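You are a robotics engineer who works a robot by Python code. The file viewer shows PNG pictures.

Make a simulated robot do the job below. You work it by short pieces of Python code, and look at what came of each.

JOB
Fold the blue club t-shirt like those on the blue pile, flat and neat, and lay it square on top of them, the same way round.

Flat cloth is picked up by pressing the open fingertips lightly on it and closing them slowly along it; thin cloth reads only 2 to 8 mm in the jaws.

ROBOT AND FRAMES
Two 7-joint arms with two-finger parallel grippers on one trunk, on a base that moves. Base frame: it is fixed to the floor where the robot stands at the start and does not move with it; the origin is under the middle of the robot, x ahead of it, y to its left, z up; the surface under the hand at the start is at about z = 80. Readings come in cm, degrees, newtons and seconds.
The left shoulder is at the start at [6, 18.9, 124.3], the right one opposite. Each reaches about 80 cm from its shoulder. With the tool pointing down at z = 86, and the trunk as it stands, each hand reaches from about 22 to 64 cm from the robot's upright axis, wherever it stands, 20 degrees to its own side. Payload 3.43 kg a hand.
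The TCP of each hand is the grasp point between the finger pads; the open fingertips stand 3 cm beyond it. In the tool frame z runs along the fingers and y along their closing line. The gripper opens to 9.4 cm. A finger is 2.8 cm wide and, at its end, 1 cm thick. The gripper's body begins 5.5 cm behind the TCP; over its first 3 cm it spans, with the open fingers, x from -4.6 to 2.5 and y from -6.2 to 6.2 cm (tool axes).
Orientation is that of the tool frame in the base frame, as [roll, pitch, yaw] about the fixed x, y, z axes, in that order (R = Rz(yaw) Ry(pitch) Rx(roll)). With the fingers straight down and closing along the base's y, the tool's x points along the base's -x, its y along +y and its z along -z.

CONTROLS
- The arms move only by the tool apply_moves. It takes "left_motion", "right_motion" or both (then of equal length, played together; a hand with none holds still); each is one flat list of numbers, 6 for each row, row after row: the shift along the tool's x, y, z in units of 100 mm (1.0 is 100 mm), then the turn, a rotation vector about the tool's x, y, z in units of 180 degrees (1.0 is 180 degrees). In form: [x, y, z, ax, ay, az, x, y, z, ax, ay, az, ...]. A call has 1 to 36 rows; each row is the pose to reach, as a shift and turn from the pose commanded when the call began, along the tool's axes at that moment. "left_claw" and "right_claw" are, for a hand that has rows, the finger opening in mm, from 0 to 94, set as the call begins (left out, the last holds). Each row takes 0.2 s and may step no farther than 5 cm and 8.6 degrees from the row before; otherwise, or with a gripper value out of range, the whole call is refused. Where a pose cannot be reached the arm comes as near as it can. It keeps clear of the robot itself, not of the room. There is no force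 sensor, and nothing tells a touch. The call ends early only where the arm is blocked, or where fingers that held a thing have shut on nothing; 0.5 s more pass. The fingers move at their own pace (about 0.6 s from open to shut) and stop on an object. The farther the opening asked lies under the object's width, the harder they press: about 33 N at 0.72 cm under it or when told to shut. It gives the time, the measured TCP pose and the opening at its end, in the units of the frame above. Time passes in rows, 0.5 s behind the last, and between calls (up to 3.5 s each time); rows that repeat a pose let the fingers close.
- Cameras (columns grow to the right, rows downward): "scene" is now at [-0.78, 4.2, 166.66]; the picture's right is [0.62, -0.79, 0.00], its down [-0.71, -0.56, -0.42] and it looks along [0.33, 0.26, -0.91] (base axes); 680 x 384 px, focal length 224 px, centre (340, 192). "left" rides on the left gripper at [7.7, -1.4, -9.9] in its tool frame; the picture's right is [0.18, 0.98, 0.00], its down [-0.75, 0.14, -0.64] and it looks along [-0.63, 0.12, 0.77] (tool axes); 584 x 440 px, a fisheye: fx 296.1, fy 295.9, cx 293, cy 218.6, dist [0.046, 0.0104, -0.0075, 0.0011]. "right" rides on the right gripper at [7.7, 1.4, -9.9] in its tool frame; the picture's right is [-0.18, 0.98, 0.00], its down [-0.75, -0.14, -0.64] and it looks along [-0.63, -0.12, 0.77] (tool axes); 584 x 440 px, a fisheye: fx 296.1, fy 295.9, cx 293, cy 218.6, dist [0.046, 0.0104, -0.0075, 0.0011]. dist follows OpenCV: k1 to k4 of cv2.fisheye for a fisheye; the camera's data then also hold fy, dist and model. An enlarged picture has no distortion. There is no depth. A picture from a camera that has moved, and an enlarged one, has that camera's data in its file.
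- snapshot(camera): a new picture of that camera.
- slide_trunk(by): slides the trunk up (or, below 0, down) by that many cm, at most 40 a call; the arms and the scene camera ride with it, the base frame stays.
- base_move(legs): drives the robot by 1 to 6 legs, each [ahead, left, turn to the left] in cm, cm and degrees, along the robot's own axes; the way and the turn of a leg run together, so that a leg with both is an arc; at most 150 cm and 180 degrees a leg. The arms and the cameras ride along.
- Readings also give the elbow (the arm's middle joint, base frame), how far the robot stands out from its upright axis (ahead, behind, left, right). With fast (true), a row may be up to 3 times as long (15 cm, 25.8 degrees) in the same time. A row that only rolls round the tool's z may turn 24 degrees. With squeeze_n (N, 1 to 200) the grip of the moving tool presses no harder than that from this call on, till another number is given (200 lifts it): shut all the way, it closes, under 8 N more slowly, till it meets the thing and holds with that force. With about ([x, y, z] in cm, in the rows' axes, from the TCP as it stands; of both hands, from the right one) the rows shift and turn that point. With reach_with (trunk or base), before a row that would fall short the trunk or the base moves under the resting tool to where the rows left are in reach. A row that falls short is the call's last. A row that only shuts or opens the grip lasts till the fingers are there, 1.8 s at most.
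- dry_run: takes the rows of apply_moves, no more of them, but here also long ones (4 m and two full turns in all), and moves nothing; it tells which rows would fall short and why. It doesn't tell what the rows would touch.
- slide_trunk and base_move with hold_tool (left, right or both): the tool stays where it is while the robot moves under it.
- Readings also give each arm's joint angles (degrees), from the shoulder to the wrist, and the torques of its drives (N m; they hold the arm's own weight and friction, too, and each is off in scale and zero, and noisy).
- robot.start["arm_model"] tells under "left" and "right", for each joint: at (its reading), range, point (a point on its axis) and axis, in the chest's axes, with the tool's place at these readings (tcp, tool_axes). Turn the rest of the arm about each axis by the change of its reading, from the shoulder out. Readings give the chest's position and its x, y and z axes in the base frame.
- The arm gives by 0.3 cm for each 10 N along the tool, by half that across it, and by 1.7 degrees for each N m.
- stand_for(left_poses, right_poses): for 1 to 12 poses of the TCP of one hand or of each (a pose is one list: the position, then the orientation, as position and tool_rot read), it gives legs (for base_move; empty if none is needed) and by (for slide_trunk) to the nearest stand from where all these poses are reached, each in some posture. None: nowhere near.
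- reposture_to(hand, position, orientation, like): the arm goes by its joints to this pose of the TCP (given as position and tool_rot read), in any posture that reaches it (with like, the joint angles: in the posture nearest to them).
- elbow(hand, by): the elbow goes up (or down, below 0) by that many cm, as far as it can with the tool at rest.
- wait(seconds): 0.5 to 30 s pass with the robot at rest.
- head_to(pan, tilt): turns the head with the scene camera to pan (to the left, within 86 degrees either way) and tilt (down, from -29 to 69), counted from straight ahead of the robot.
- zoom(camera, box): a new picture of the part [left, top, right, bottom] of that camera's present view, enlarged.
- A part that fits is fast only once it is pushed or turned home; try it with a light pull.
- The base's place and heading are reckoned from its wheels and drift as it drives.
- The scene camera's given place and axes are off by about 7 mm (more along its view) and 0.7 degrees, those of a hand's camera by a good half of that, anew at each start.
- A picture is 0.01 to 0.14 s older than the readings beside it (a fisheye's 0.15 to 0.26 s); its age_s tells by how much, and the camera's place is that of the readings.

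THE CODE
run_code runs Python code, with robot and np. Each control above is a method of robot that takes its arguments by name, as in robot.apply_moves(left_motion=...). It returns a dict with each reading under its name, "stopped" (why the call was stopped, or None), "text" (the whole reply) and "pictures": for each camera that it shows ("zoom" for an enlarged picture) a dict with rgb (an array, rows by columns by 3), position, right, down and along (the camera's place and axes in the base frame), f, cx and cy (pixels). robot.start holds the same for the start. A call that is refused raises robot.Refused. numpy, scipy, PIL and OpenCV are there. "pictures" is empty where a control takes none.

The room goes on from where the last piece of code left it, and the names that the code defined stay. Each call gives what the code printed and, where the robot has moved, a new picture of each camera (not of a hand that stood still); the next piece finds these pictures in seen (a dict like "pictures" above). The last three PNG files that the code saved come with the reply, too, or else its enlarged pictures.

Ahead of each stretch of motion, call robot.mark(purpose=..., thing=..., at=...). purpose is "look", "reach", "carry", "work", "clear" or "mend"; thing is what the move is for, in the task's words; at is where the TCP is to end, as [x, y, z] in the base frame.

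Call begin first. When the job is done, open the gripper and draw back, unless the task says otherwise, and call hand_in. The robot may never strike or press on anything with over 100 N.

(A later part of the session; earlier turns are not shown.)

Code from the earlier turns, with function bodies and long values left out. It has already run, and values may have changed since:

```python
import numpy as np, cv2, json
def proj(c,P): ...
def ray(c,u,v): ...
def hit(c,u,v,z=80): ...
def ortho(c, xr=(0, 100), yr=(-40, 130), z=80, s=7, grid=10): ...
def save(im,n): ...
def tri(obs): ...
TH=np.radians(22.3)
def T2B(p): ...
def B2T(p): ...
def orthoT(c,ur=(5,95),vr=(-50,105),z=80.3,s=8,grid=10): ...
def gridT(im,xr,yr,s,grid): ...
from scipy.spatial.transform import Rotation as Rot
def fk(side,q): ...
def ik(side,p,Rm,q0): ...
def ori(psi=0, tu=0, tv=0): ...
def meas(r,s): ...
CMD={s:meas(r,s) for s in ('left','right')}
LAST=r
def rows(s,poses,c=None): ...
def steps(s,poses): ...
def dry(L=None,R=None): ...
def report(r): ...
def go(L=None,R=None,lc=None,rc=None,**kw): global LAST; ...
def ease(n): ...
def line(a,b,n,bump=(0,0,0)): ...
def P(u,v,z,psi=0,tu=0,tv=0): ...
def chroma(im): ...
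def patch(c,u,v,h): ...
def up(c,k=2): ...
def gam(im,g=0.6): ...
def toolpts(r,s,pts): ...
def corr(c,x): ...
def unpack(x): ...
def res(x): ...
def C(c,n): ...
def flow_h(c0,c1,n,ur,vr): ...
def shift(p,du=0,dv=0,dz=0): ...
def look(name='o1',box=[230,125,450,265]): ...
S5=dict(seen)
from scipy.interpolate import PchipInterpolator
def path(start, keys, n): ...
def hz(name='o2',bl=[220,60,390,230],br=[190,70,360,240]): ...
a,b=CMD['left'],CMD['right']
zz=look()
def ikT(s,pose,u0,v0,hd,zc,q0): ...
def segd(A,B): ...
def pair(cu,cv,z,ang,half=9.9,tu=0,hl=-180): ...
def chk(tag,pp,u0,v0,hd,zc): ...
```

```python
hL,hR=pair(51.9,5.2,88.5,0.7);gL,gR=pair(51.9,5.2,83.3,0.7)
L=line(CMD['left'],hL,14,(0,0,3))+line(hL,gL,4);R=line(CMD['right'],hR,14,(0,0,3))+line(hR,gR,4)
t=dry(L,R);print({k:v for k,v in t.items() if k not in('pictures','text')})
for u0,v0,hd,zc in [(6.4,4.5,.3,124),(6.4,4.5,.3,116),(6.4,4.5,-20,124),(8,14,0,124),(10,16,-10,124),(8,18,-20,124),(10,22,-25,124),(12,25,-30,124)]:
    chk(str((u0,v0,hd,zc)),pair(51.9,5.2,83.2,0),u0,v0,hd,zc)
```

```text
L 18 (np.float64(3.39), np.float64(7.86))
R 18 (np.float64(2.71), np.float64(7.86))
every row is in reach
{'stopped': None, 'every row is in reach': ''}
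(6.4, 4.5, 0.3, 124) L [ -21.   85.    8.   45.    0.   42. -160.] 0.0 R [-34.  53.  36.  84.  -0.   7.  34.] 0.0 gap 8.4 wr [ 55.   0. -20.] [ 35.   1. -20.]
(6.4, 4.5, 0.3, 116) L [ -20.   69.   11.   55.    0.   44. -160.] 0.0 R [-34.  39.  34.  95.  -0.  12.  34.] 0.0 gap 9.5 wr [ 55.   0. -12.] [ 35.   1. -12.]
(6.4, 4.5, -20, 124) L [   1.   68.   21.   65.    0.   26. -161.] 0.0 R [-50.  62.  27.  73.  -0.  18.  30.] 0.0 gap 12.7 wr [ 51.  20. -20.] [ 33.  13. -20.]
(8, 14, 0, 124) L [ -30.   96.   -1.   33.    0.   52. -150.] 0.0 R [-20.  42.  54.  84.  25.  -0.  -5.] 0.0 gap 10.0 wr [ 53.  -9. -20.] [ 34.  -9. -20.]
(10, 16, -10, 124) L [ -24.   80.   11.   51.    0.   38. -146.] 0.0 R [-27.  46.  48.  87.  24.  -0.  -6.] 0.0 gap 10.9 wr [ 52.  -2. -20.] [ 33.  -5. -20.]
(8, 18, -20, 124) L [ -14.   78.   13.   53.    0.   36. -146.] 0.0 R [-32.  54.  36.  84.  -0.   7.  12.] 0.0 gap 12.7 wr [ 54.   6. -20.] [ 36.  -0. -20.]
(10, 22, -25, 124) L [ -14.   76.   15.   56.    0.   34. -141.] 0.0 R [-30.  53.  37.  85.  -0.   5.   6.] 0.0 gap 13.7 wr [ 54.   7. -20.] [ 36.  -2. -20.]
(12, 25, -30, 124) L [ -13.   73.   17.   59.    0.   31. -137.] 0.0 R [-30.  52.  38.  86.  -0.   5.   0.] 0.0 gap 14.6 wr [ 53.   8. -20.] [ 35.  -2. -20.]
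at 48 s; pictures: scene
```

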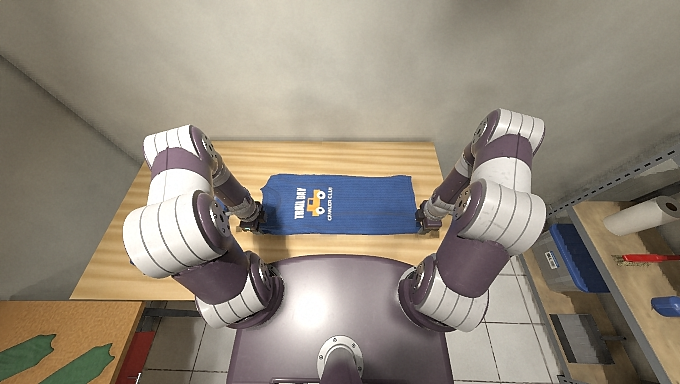

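```python
a=robot.zoom(camera='right', box=[440,20,584,300])['pictures']['zoom']
b=robot.zoom(camera='left', box=[0,20,140,300])['pictures']['zoom']
save(gam(np.hstack([b['rgb'],a['rgb']]),.55),'o1')
save(gam(np.hstack([S5['left']['rgb'],S5['right']['rgb']]),.5),'o2')
for n,p in [('right',(506,92)),('right',(493,180)),('right',(584,150)),('right',(584,262)),('left',(88,100)),('left',(104,185)),('left',(0,155)),('left',(20,255))]:
    c=C(S5[n],n);d=B2T(ray(c,*p));o=B2T(c['position'])
    print(n,p,[(o+d*(v-o[1])/d[1]).round(0) for v in (-8,4.5,17)])
chk('pinch',pair(51.9,5.2,83.2,0),8.5,20,-22,124)
chk('lift',pair(51.9,7,101,0),8.5,20,-22,124)
chk('rot',pair(44,16,122,66),8.5,20,-22,141.5)
```

```text
right (506, 92) [array([-9., -8., 51.]), array([-34.,   4.,  17.]), array([-59.,  17., -17.])]
right (493, 180) [array([17., -8., 85.]), array([ 5.,  4., 70.]), array([-7., 17., 54.])]
right (584, 150) [array([-6., -8., 81.]), array([-30.,   4.,  63.]), array([-54.,  17.,  45.])]
right (584, 262) [array([ 14.,  -8., 102.]), array([ 0.,  4., 95.]), array([-14.,  17.,  88.])]
left (88, 100) [array([-57.,  -8., -16.]), array([-33.,   4.,  17.]), array([-9., 17., 50.])]
left (104, 185) [array([-7., -8., 53.]), array([ 5.,  4., 69.]), array([17., 17., 85.])]
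left (0, 155) [array([-63.,  -8.,  43.]), array([-37.,   4.,  61.]), array([-12.,  17.,  80.])]
left (20, 255) [array([-16.,  -8.,  83.]), array([-2.,  4., 92.]), array([ 12.,  17., 100.])]
pinch L [ -14.   78.   13.   53.    0.   36. -144.] 0.0 R [-31.  53.  36.  84.  -0.   6.   9.] 0.0 gap 13.2 wr [ 54.   6. -20.] [ 36.  -1. -20.]
lift L [ -13.   49.   16.   71.    0.   44. -145.] 0.0 R [-33.  25.  29. 103.  -0.  23.  12.] 0.0 gap 15.3 wr [54.  8. -2.] [35.  0. -2.]
rot L [  2.  11.  30. 120.   0.  19. -94.] 0.0 R [-34.  18.  27. 109.  -0.  26. -54.] 0.0 gap 19.8 wr [34. 19.  1.] [34. -0.  1.]
at 48 s; pictures: o1.png, o2.png
```

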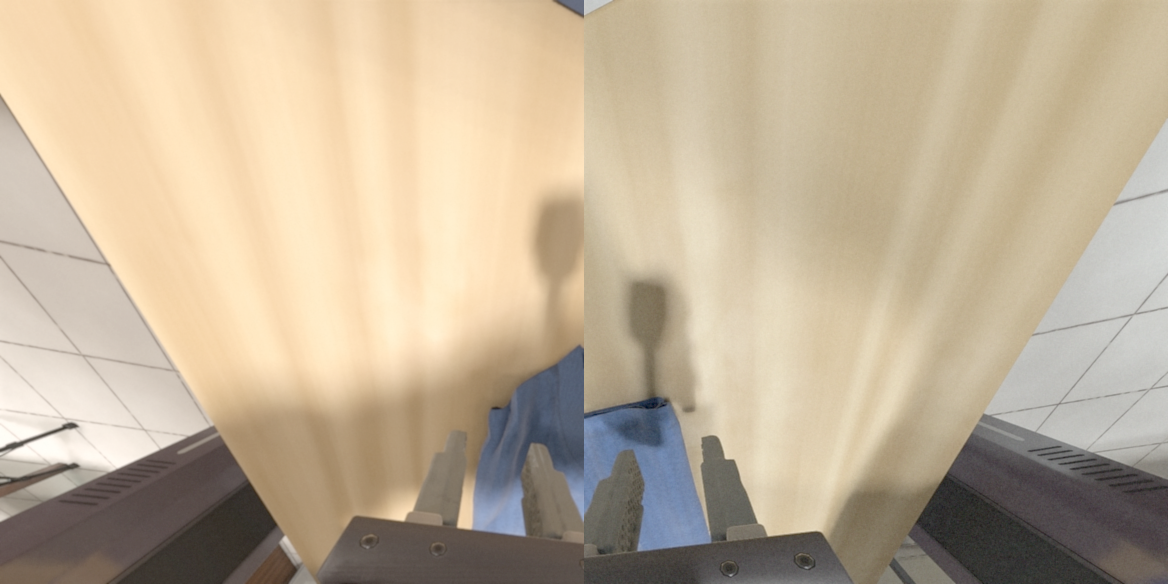

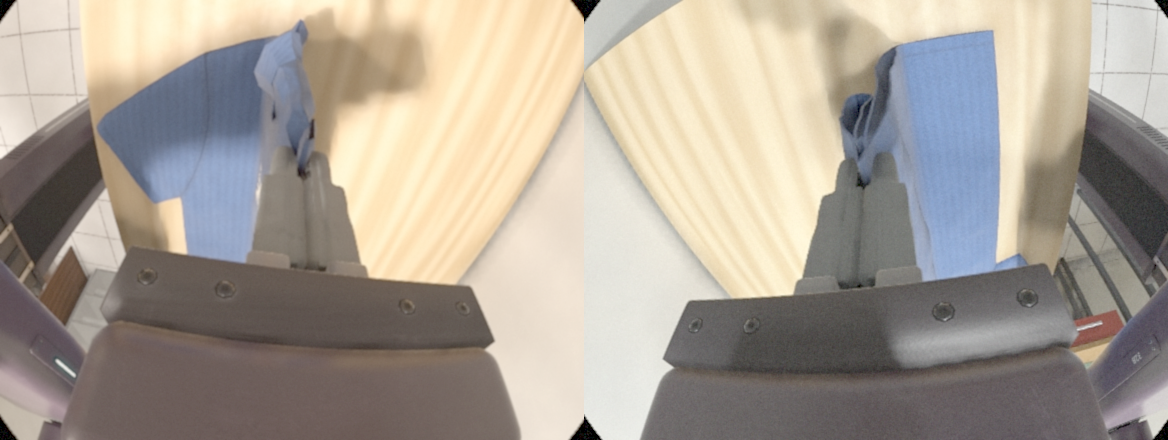

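```python
def base_to(u,v,hd,**kw):
    global LAST
    x,y,h=LAST['robot x, y, heading'];tgt=T2B(np.array([u,v]));dth=hd+np.degrees(TH)-h
    a=np.radians(-h-dth/2);d=tgt-[x,y];d=np.array([d[0]*np.cos(a)-d[1]*np.sin(a),d[0]*np.sin(a)+d[1]*np.cos(a)])/np.sinc(dth/360)
    before={s:meas(LAST,s) for s in CMD}
    r=robot.base_move(legs=[[float(d[0]),float(d[1]),float(dth)]],**kw)
    resync(before,r);return r
def resync(before,r):
    global LAST
    for s in CMD:
        p,Q=meas(r,s);D=Q@before[s][1].T
        CMD[s]=(p+D@(CMD[s][0]-before[s][0]),D@CMD[s][1])
    LAST=r;report(r);print('base T',B2T(np.array(r['robot x, y, heading'][:2])).round(2),round(r['robot x, y, heading'][2]-22.3,2),r['stands out'])
robot.mark(purpose='reach',thing='blue club t-shirt',at=list(T2B([61.8,5.3,83.4])))
r=base_to(8.5,20,-22)
zz=robot.zoom(camera='scene', box=[200,90,420,240])['pictures']['zoom']
save(orthoT(C(zz,'scene'),ur=(22,92),vr=(-45,55),z=81,s=12,grid=5),'o2')
hL,hR=pair(51.9,5.2,88.5,0.7)
L=line(CMD['left'],hL,12,(0,0,2));R=line(CMD['right'],hR,12,(0,0,2))
dry(L,R);
```

```text
left [48.65 36.43 89.27] err [-0.1  -0.03  0.06] [ 0.1  0.2 -0.1] w 3.98 q [24.4, 20.2, 66.0, 88.6, -0.5, 5.3, -115.3] tq [-0.4, -10.82, -7.12, -0.85, 0.09, 0.06, 0.01]
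right [ 28.14 -20.27  89.23] err [-0.01 -0.08  0.  ] [0.  0.1 0. ] w 4.06 q [23.0, 38.2, 37.7, 106.1, -0.9, -2.1, -110.9] tq [0.06, -11.22, -6.3, -0.98, 0.0, 0.05, -0.17]
stopped None t 50.0 chest [  8.89  19.39 123.97] [0.75, 21.42, 1.2]
base T [ 8.82 19.53] -21.1 [39.0, 26.0, 41.0, 40.0]
L 12 (np.float64(3.5), np.float64(6.94))
R 12 (np.float64(2.99), np.float64(6.94))
every row is in reach
at 50 s; pictures: scene, right, left, o2.png
```

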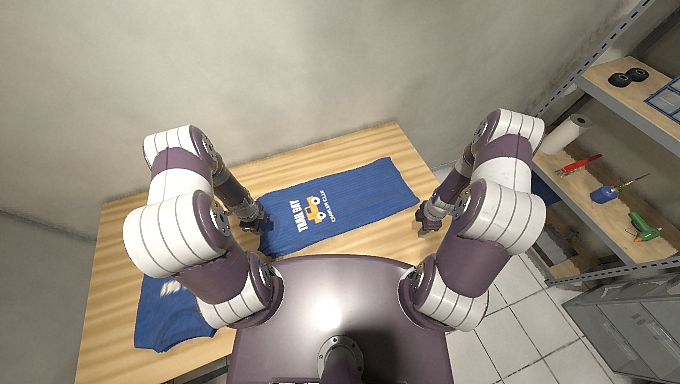

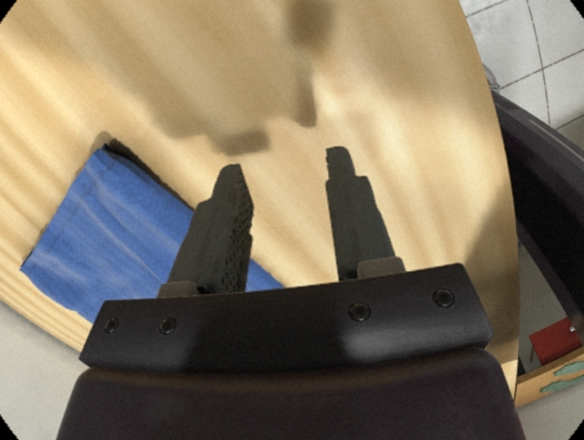

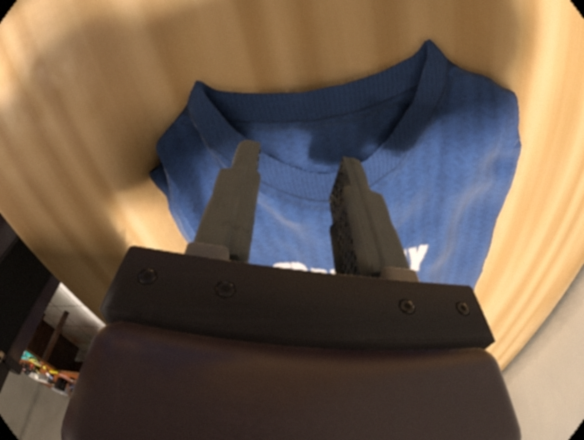

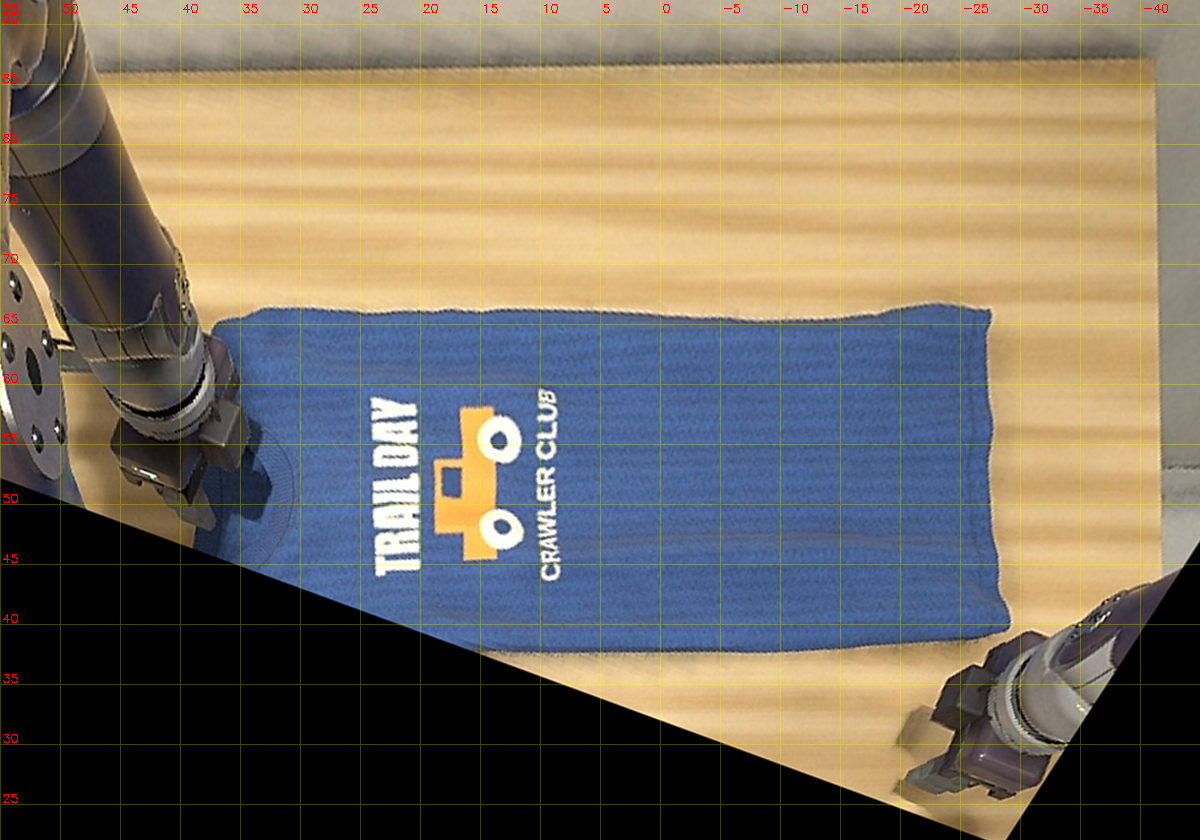

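```python
hL,hR=pair(51.8,4.9,88.5,0.7,half=10.0)
L=line(CMD['left'],hL,12,(0,0,2));R=line(CMD['right'],hR,12,(0,0,2))
r=go(L,R,78,78)
S8={k:robot.snapshot(camera=k)['pictures'][k] for k in ('left','right')}
save(np.vstack([orthoT(C(S8['left'],'left'),ur=(42,72),vr=(-35,45),z=81,s=14,grid=5),orthoT(C(S8['right'],'right'),ur=(32,62),vr=(-35,45),z=81,s=14,grid=5)]),'o1')
```

```text
left [61.52  4.9  88.49] err [-0.28 -0.12 -0.01] [ 0.2  0.3 -0.2] w 7.78 q [-15.5, 61.7, 32.1, 44.5, -0.1, 42.0, -142.8] tq [-0.27, -17.11, -9.8, -3.81, -0.11, 0.1, 0.14]
right [41.78  4.66 88.48] err [-0.02 -0.11 -0.02] [0. 0. 0.] w 7.85 q [-29.7, 56.3, 10.5, 109.4, -0.7, 3.7, 8.6] tq [0.11, -13.84, -6.57, -1.3, -0.01, 0.01, -0.17]
stopped None t 53.0 chest [  8.98  19.29 123.95] [0.74, 21.42, 1.2]
at 53 s; pictures: scene, right, left, o1.png
```

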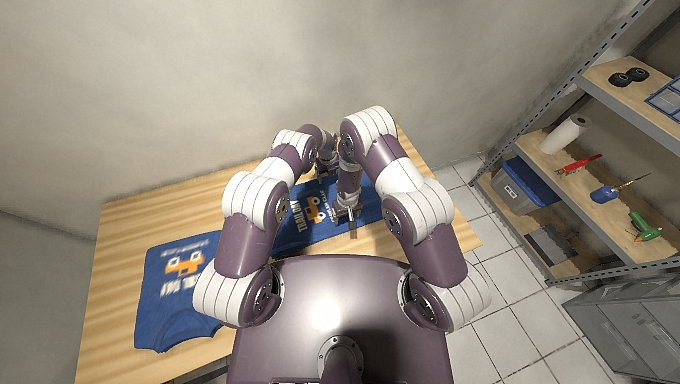

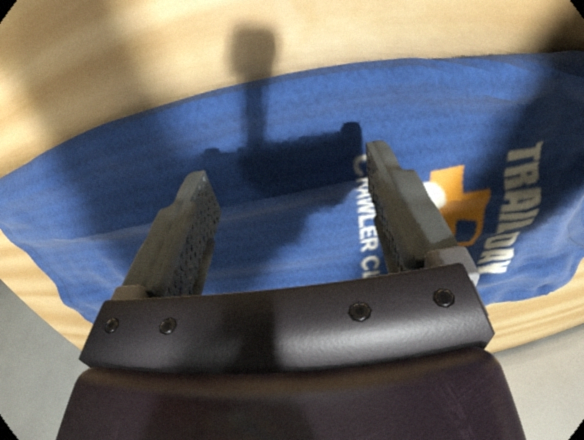

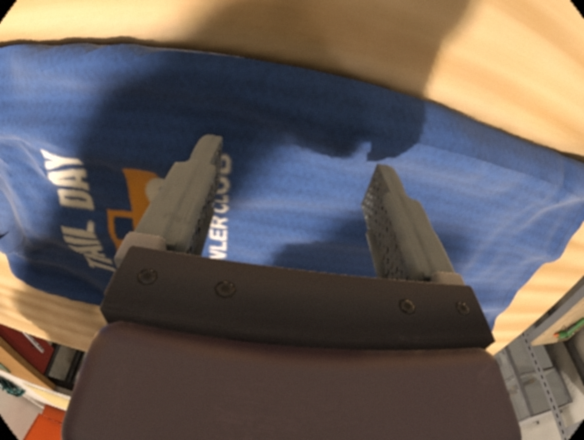

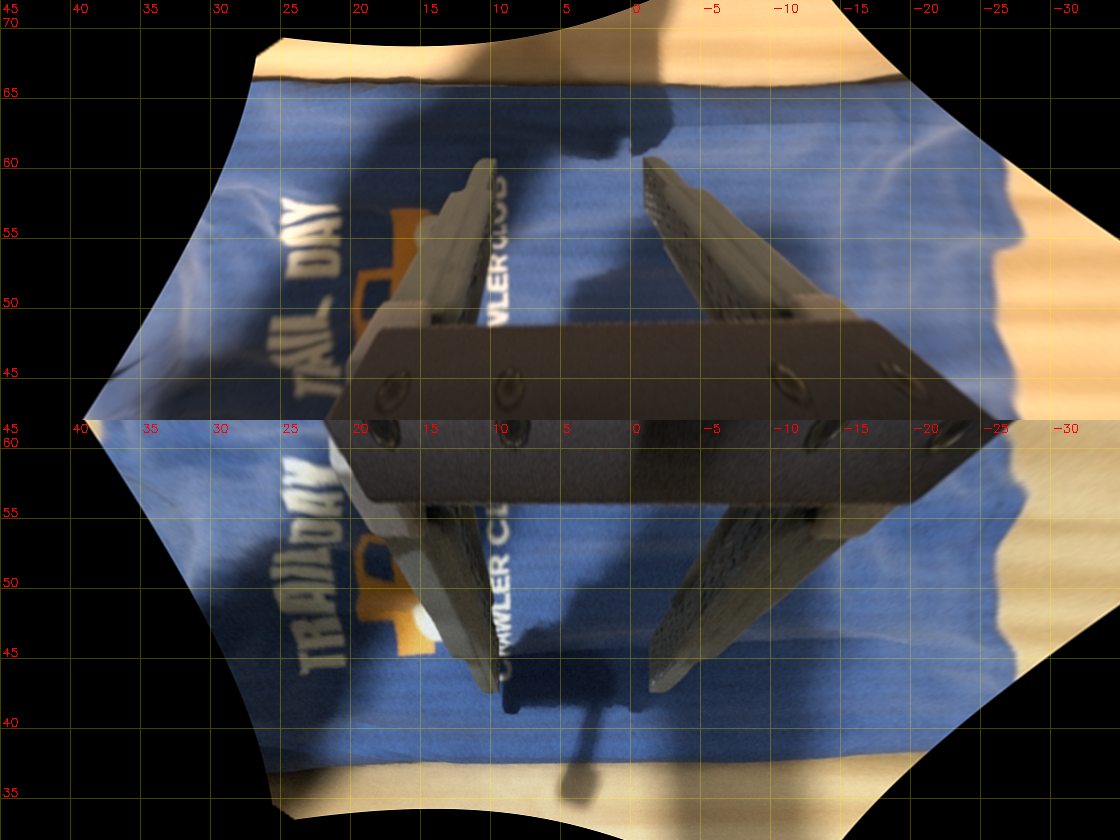

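```python
gL=P(62.1,5.3,83.15,-179.3);gR=P(41.8,5.0,83.15,0.7)
r=go(line(CMD['left'],gL,6),line(CMD['right'],gR,6))
```

```text
left [61.84  5.15 83.32] err [-0.26 -0.15  0.17] [ 0.1  0.1 -0.1] w 7.78 q [-15.0, 72.9, 28.5, 37.9, 0.0, 40.8, -143.3] tq [-0.08, -14.89, -7.56, -2.66, 0.02, 0.28, 0.07]
right [41.73  4.91 83.32] err [-0.07 -0.09  0.17] [ 0.  -0.1  0. ] w 7.85 q [-30.0, 65.1, 11.9, 102.2, -0.3, 0.6, 8.5] tq [-0.44, -11.5, -5.2, -1.1, -0.1, 0.27, -0.06]
stopped None t 54.6 chest [  8.87  19.32 123.99] [0.75, 21.42, 1.2]
at 55 s; pictures: scene, right, left
```

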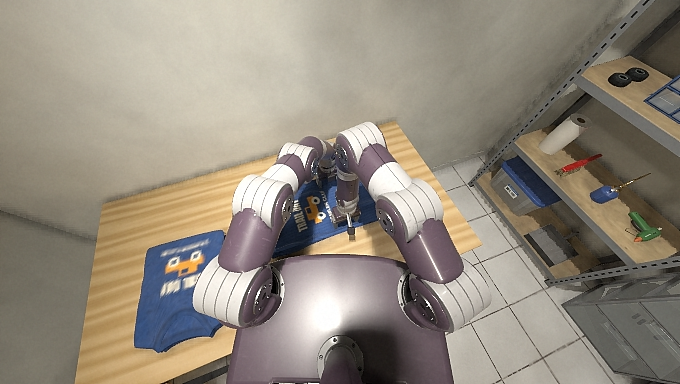

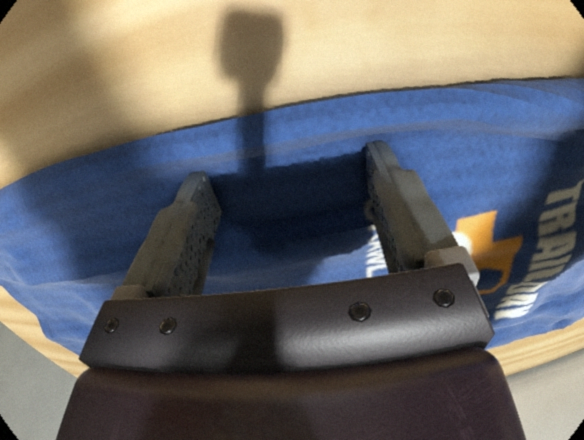

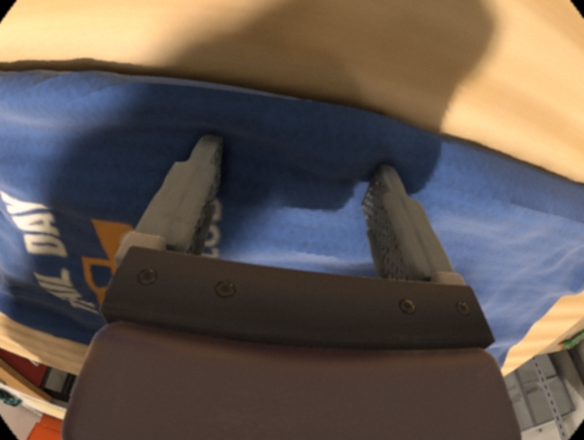

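```python
robot.mark(purpose='work',thing='blue club t-shirt',at=list(T2B(CMD['left'][0])))
r=go([CMD['left']],[CMD['right']],0,0,squeeze_n=30)
hz('o1',[220,50,390,220],[190,60,360,230]);
```

```text
left [61.92  5.11 83.34] err [-0.18 -0.19  0.19] [-0.1  0.1 -0.1] w 0.77 q [-14.9, 72.8, 28.5, 38.0, 0.2, 40.6, -143.5] tq [1.03, -13.43, -6.55, -1.84, -0.17, 0.37, 0.04]
right [41.72  4.94 83.33] err [-0.08 -0.06  0.18] [ 0.1 -0.2  0.1] w 0.83 q [-30.1, 64.9, 12.2, 102.2, 0.9, 0.5, 7.2] tq [-0.16, -11.47, -4.88, -0.59, 0.0, 0.22, -0.13]
stopped None t 56.7 chest [  8.88  19.33 123.97] [0.75, 21.42, 1.2]
at 57 s; pictures: scene, right, left, o1.png
```

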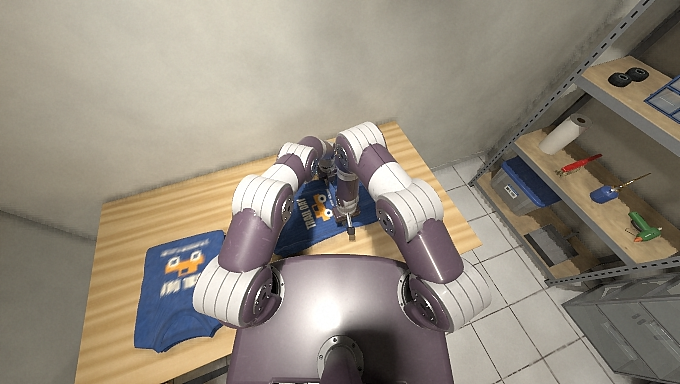

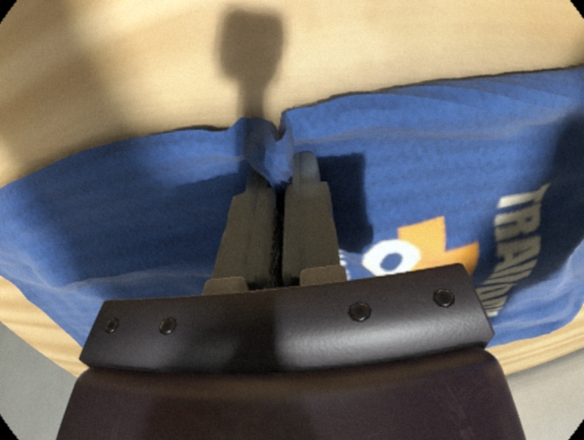

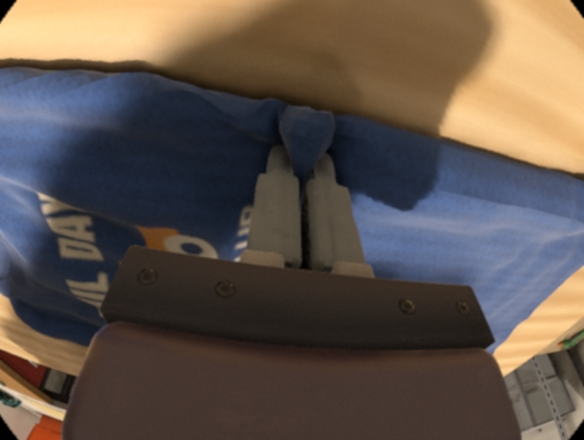

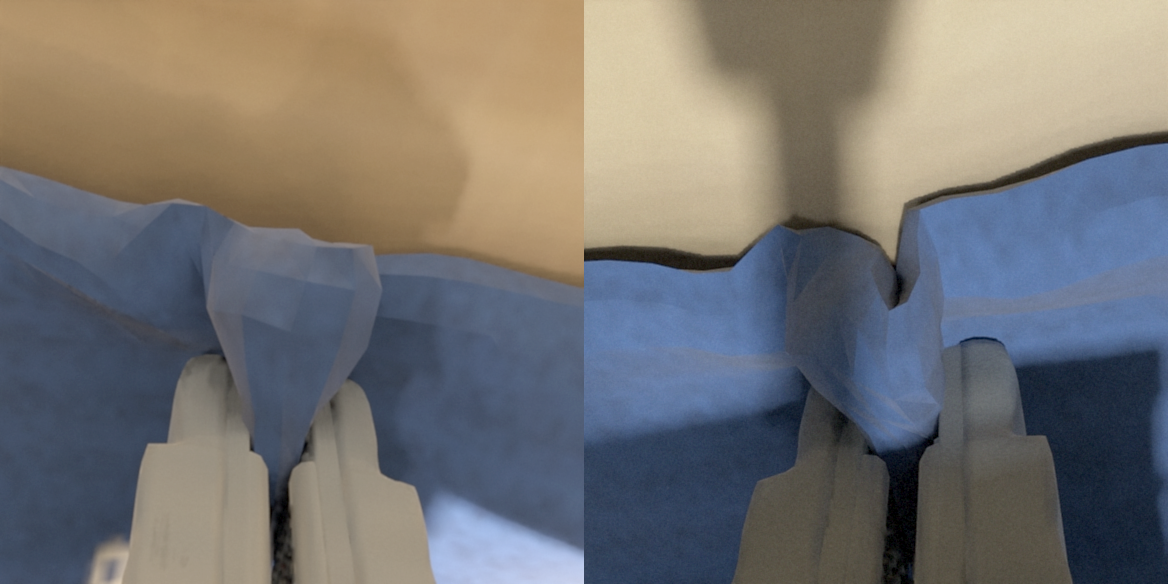

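```python
robot.mark(purpose='work',thing='blue club t-shirt',at=list(T2B([62.2,5.3,118.5])))
r=go(line(CMD['left'],shift(CMD['left'],.1,0,9),6),line(CMD['right'],shift(CMD['right'],-.1,0,9),6))
hz('o1',[160,0,450,250],[130,0,420,250]);
zz=look('o2',[260,150,420,260])
```

```text
left [61.96  5.16 92.06] err [-0.24 -0.14 -0.09] [ 0.1  0.2 -0.1] w 0.74 q [-14.9, 56.0, 32.1, 48.2, 0.0, 43.7, -143.3] tq [-0.22, -17.28, -10.54, -4.14, -0.01, 0.09, 0.07]
right [41.63  4.87 92.16] err [-0.07 -0.13  0.01] [-0.  -0.   0.3] w 0.82 q [-30.1, 49.3, 11.0, 112.7, -0.2, 6.9, 8.1] tq [-0.1, -12.33, -7.19, -2.16, -0.06, 0.16, -0.09]
stopped None t 58.4 chest [  8.95  19.32 123.97] [0.74, 21.42, 1.2]
at 59 s; pictures: scene, right, left, o1.png, o2.png
```

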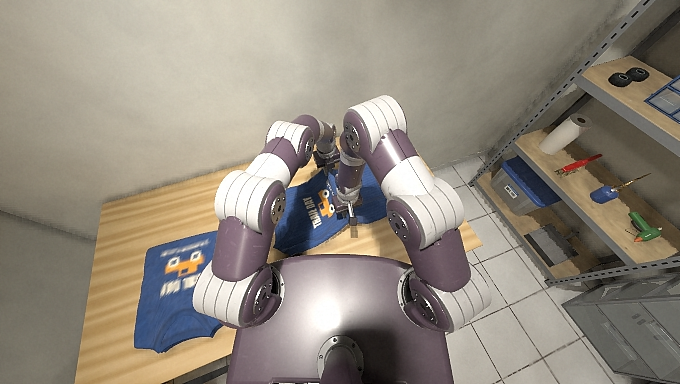

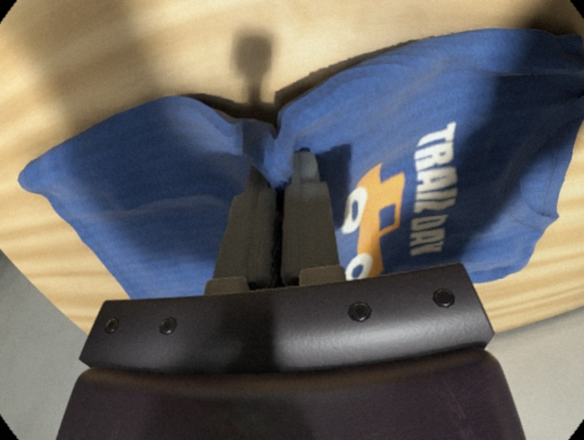

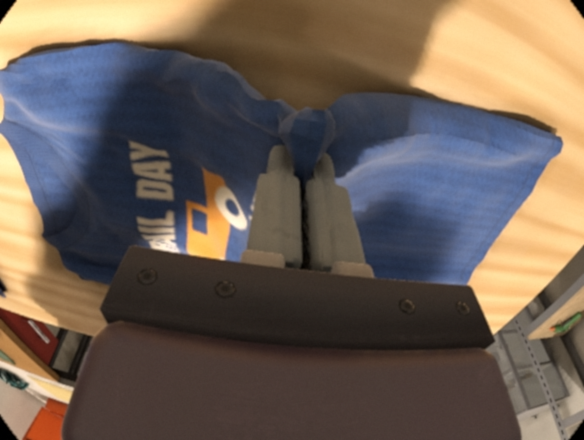

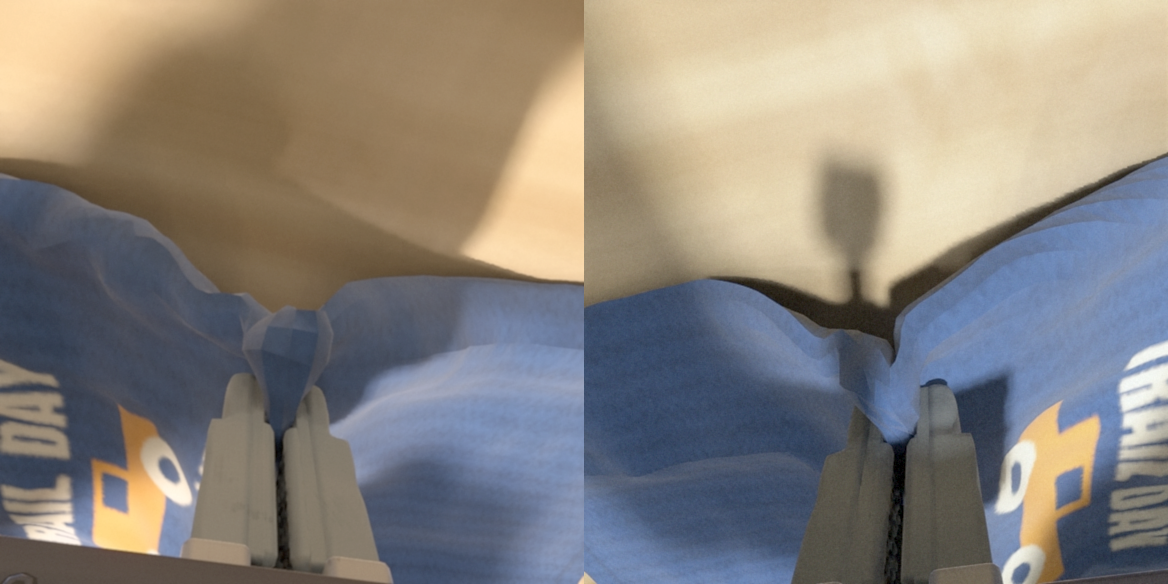

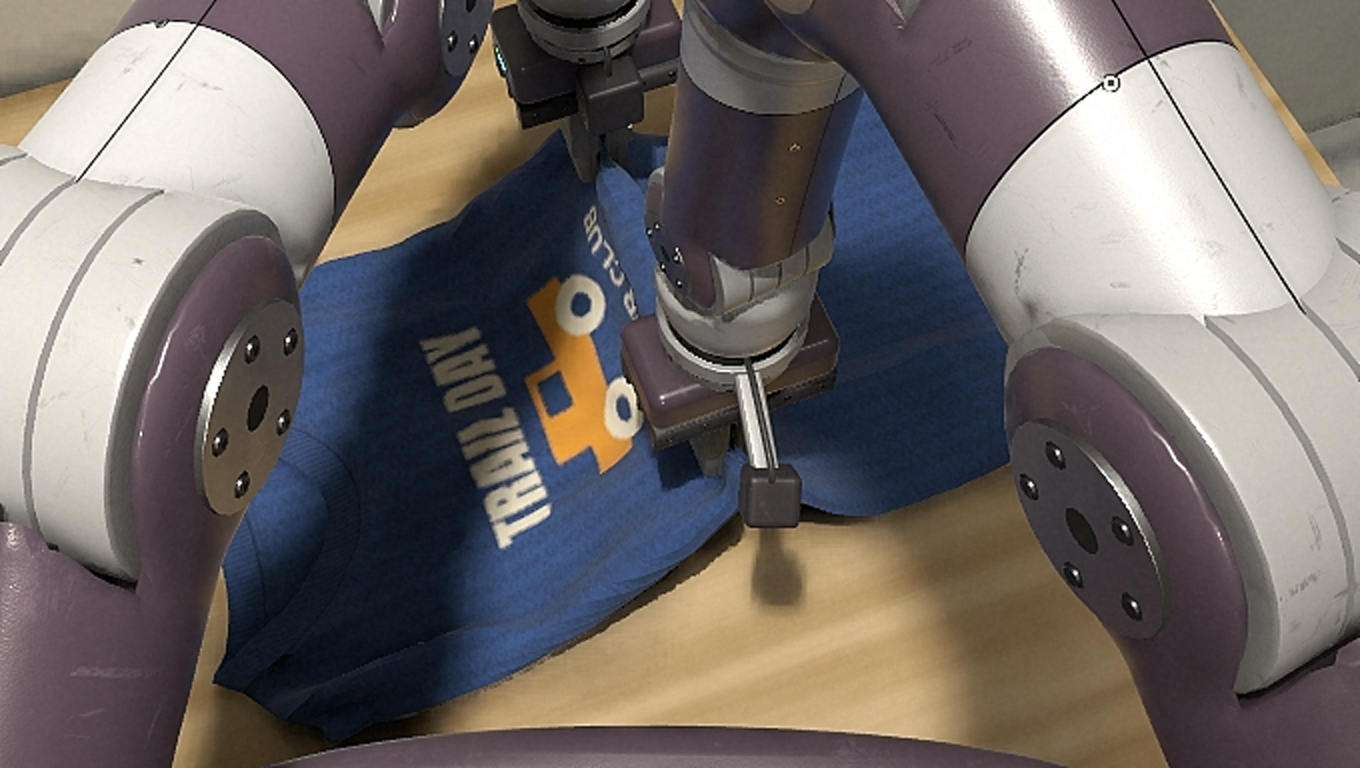

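```python
r=go(line(CMD['left'],shift(CMD['left'],0,0,10),6),line(CMD['right'],shift(CMD['right'],0,0,10),6))
M1={k:robot.snapshot(camera=k)['pictures'][k] for k in ('left','right')}
def trunk(by,**kw):
    before={s:meas(LAST,s) for s in CMD}
    r=robot.slide_trunk(by=by,**kw);resync(before,r);return r
print(r['trunk travel left (down, up)'])
r=trunk(17.0)
save(gam(np.hstack([M1['left']['rgb'],M1['right']['rgb']]),.75),'o3')
hz('o1',[160,0,450,250],[130,0,420,250]);
zz=look('o2',[260,150,420,280])
```

```text
left [ 62.05   5.13 102.15] err [-0.15 -0.17  0.  ] [ 0.1  0.1 -0. ] w 0.74 q [-14.9, 42.8, 30.6, 54.9, -0.1, 51.7, -143.2] tq [0.13, -16.83, -10.95, -4.17, -0.01, 0.07, 0.06]
right [ 41.63   4.84 102.17] err [-0.07 -0.16  0.02] [ 0.  -0.1  0.2] w 0.82 q [-30.0, 33.9, 6.6, 119.5, -0.2, 19.9, 8.1] tq [-0.64, -11.17, -7.29, -3.47, -0.1, 0.16, -0.07]
stopped None t 60.5 chest [  8.92  19.31 123.97] [0.74, 21.42, 1.2]
[-81.2, 17.8]
left [ 62.05   5.08 119.01] err [-0.15 -0.17  0.  ] [ 0.1  0.1 -0. ] w 0.74 q [-15.0, 43.1, 30.2, 55.2, -0.1, 51.5, -143.2] tq [-0.26, -17.55, -10.72, -4.0, -0.02, -0.03, 0.1]
right [ 41.69   4.8  119.03] err [-0.07 -0.16  0.02] [ 0.  -0.1  0.2] w 0.82 q [-30.0, 35.5, 3.9, 121.1, -0.2, 19.3, 8.2] tq [-0.57, -12.14, -7.48, -2.84, -0.05, 0.17, -0.04]
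stopped None t 63.5 chest [  9.02  19.3  140.98] [0.75, 21.42, 1.2]
base T [ 8.82 19.53] -21.1 [64.0, 26.0, 27.0, 28.0]
at 65 s; pictures: scene, right, left, o3.png, o1.png, o2.png
```

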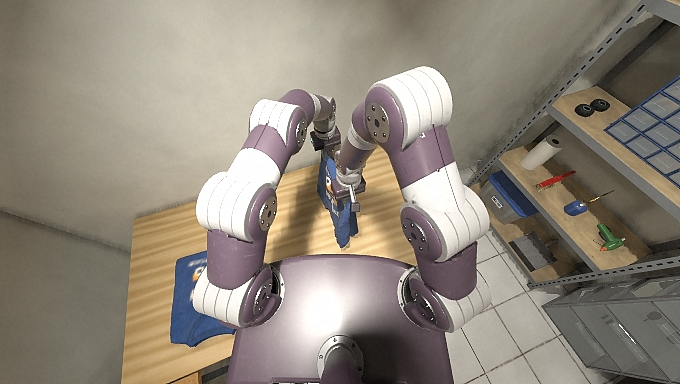

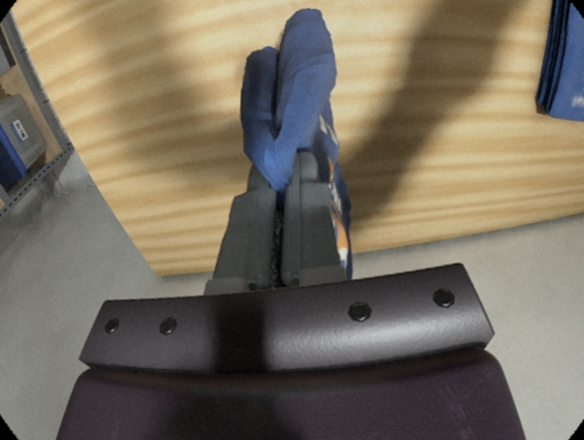

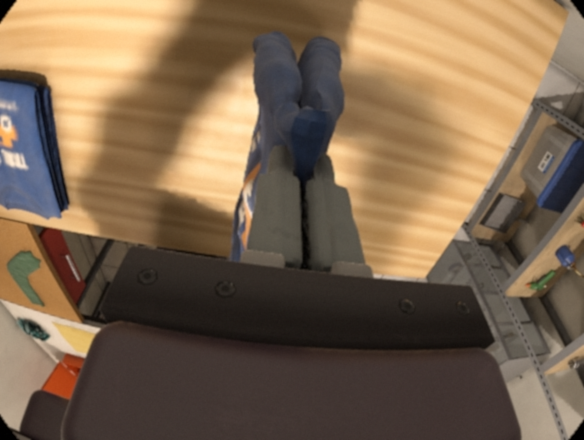

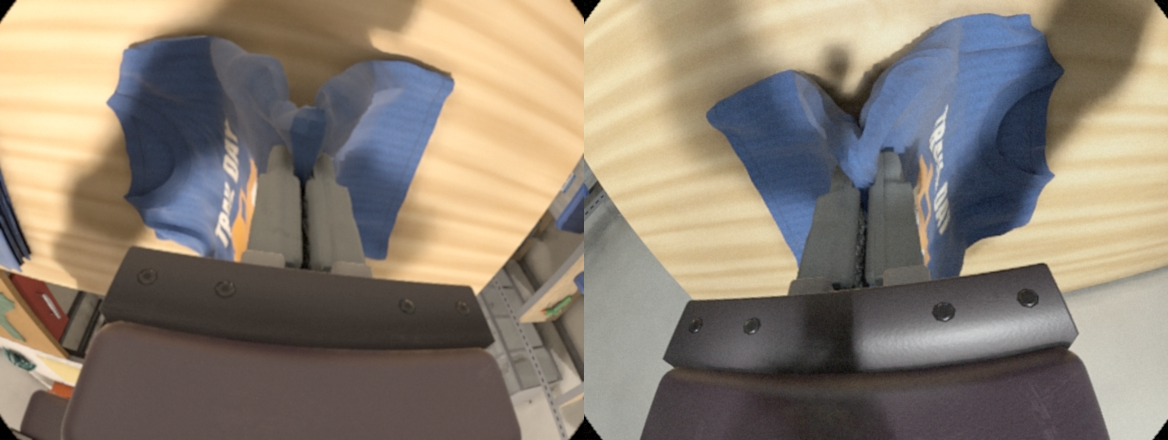

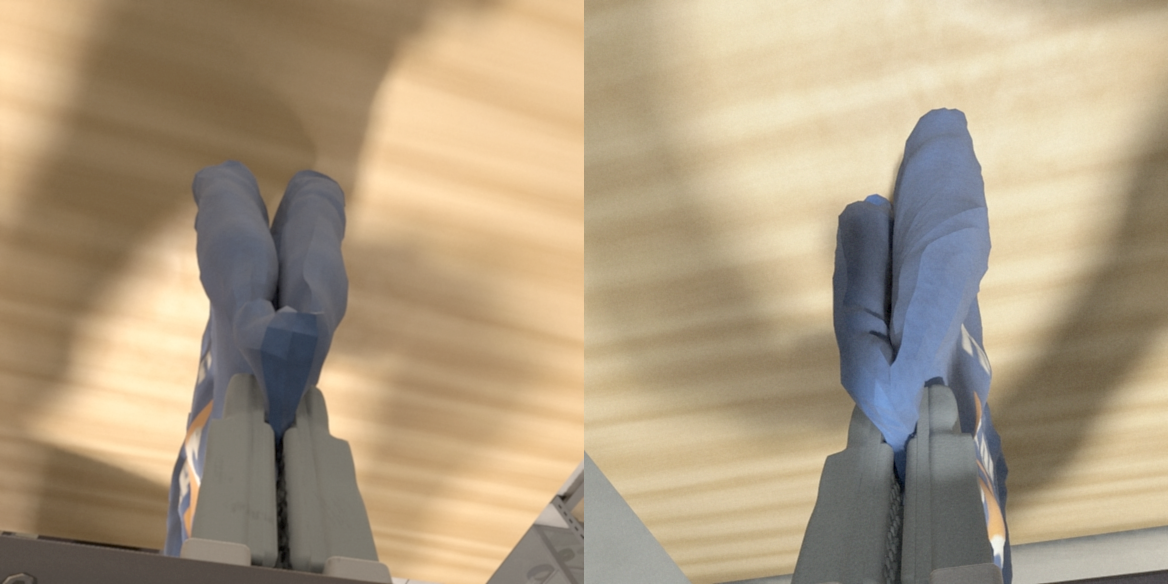

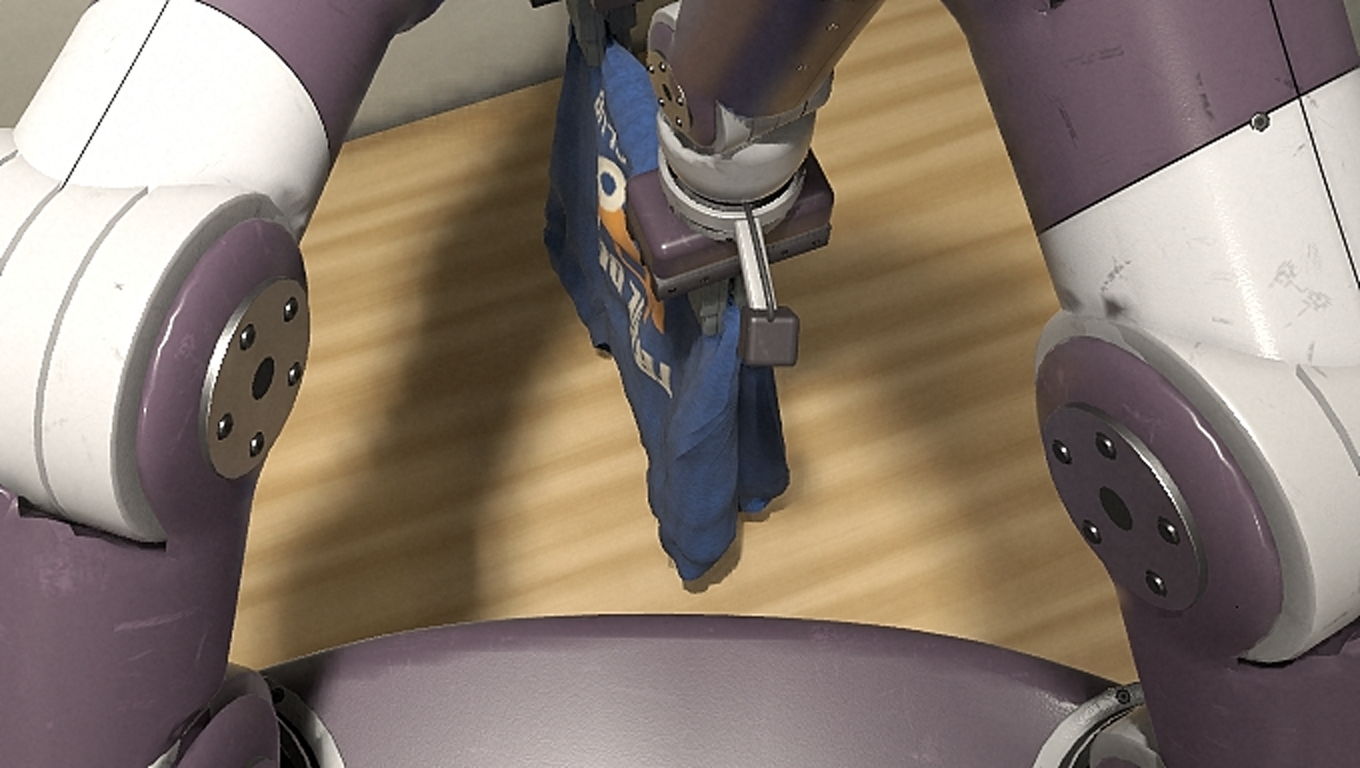

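```python
def pair_now():
    a,b=CMD['left'][0],CMD['right'][0];c=(a+b)/2;d=a-b
    return c,np.degrees(np.arctan2(d[1],d[0])),np.linalg.norm(d[:2])/2
def pair_path(keys,n,ez=ease):
    # keys: (cu,cv,z,ang,half,tu); both hands move as one rigid pair
    c,ang,half=pair_now();K=np.array([[*c,ang,half,PTU]]+[list(k) for k in keys])
    d=np.r_[0,np.cumsum(np.linalg.norm(np.diff(K[:,:3],axis=0),axis=1)+.15*np.abs(np.diff(K[:,3]))+1e-3)];d/=d[-1]
    f=PchipInterpolator(d,K);pp=[pair(*f(t)) for t in ez(n)]
    return [p[0] for p in pp],[p[1] for p in pp]
PTU=0
print(pair_now())
robot.mark(purpose='carry',thing='blue club t-shirt',at=list(T2B([52,75,88.8])))
L,R=pair_path([(50.5,7.5,123,14,10.2,0),(46,15.9,125,63.2,10.2,0)],15)
t=dry(L,R)
if 'every row' in t['text']:
    r=go(L,R)
    zz=look('o2',[230,150,400,280]);hz('o1',[160,0,450,250],[130,0,420,250])
```

```text
(array([ 51.97850199,   5.10040844, 119.00986463]), np.float64(0.8154045145628135), np.float64(10.222361608139503))
L 15 (np.float64(2.06), np.float64(5.55))
R 15 (np.float64(1.01), np.float64(5.55))
every row is in reach
left [ 50.36  24.94 125.22] err [-0.24 -0.07  0.22] [ 0.2 -0.2  0.1] w 0.73 q [2.1, -3.9, 47.3, 101.8, -0.5, 34.6, -97.3] tq [0.29, -9.08, -8.7, -3.37, 0.05, -0.06, 0.18]
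right [ 41.31   6.74 125.23] err [-0.09 -0.06  0.23] [-0.  -0.1 -0.2] w 0.8 q [-33.1, 26.9, 1.5, 121.6, -0.1, 29.8, -50.9] tq [-0.14, -9.99, -7.12, -4.19, -0.12, 0.12, -0.23]
stopped None t 69.0 chest [  8.91  19.37 140.99] [0.74, 21.42, 1.2]
at 70 s; pictures: scene, right, left, o2.png, o1.png
```

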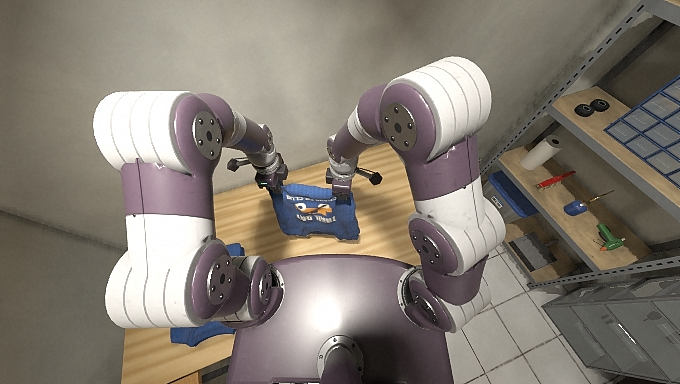

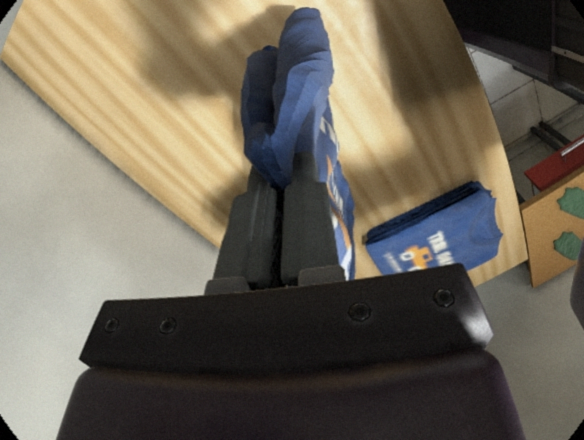

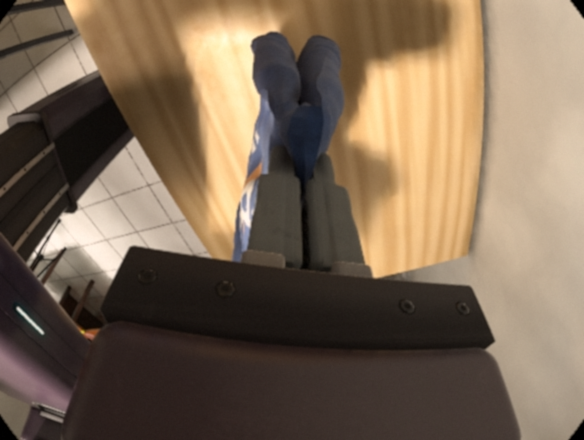

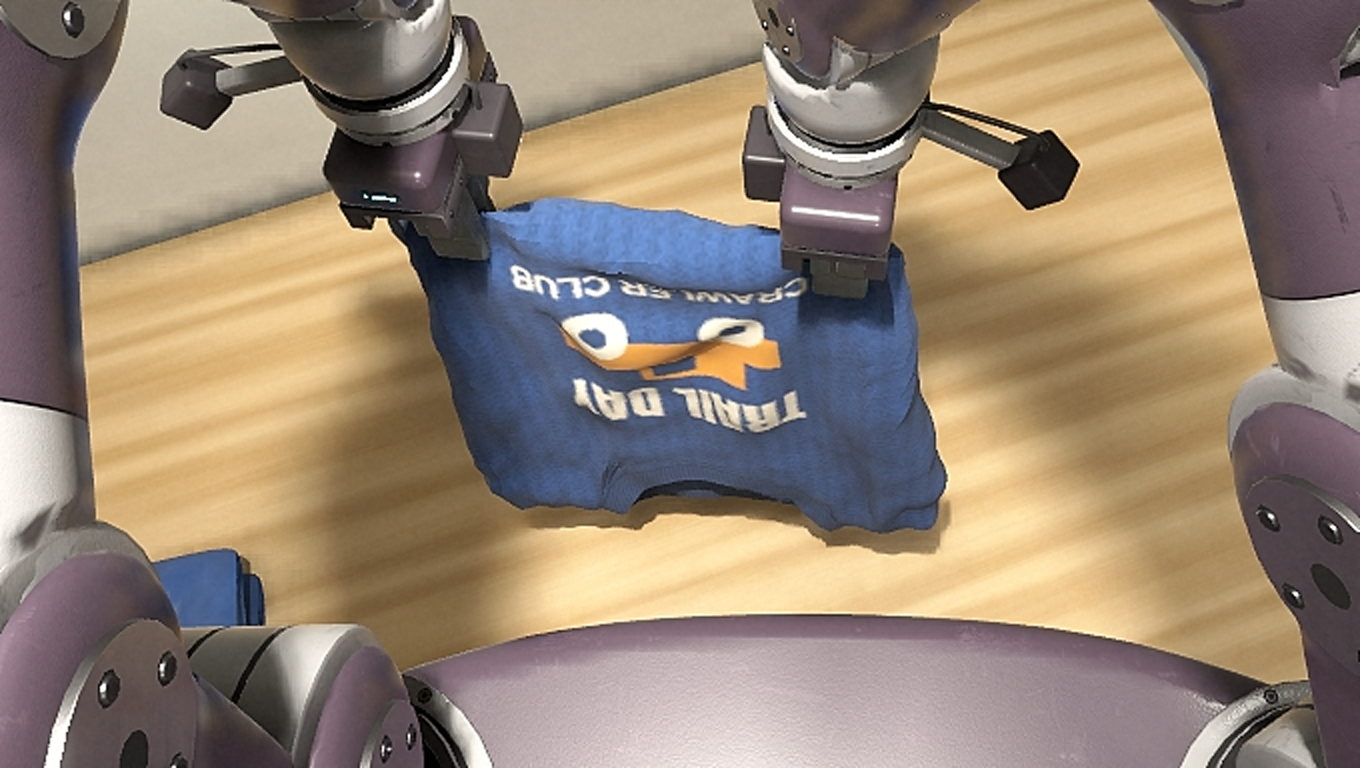

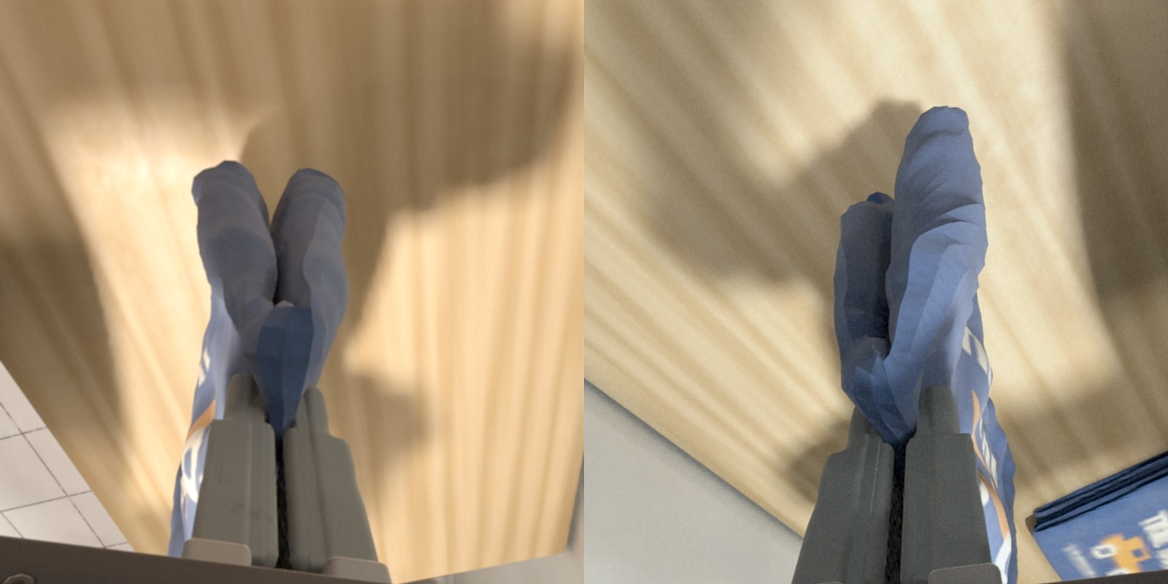

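```python
s_=robot.snapshot(camera='scene');report(s_) if 'left_position' in s_ else print(s_['text'])
print(pair_now())
zh=robot.zoom(camera='scene', box=[260,170,380,250])['pictures']['zoom']
def vplane(c,off,s=16):
    cc,ang,half=pair_now();e=np.array([np.cos(np.radians(ang)),np.sin(np.radians(ang)),0]);n=np.array([e[1],-e[0],0])
    A,Z=np.meshgrid(np.arange(22,-22,-1/s),np.arange(3,-42,-1/s))
    Pt=cc+A[...,None]*e+off*n+Z[...,None]*np.array([0,0,1.])
    uv=proj(c,T2B(Pt)).astype(np.float32)
    return gridT(cv2.remap(np.ascontiguousarray(c['rgb']),uv[...,0],uv[...,1],cv2.INTER_CUBIC),(-42,3),(-22,22),s,5)
save(gam(np.hstack([vplane(C(zh,'scene'),-2),vplane(C(zh,'scene'),-3.5)]),.75),'o1')
save(gam(up(zh),.7),'o2')
```

```text
taken
(array([ 46. ,  15.9, 125. ]), np.float64(63.200000000000024), np.float64(10.2))
at 70 s; pictures: o1.png, o2.png
```

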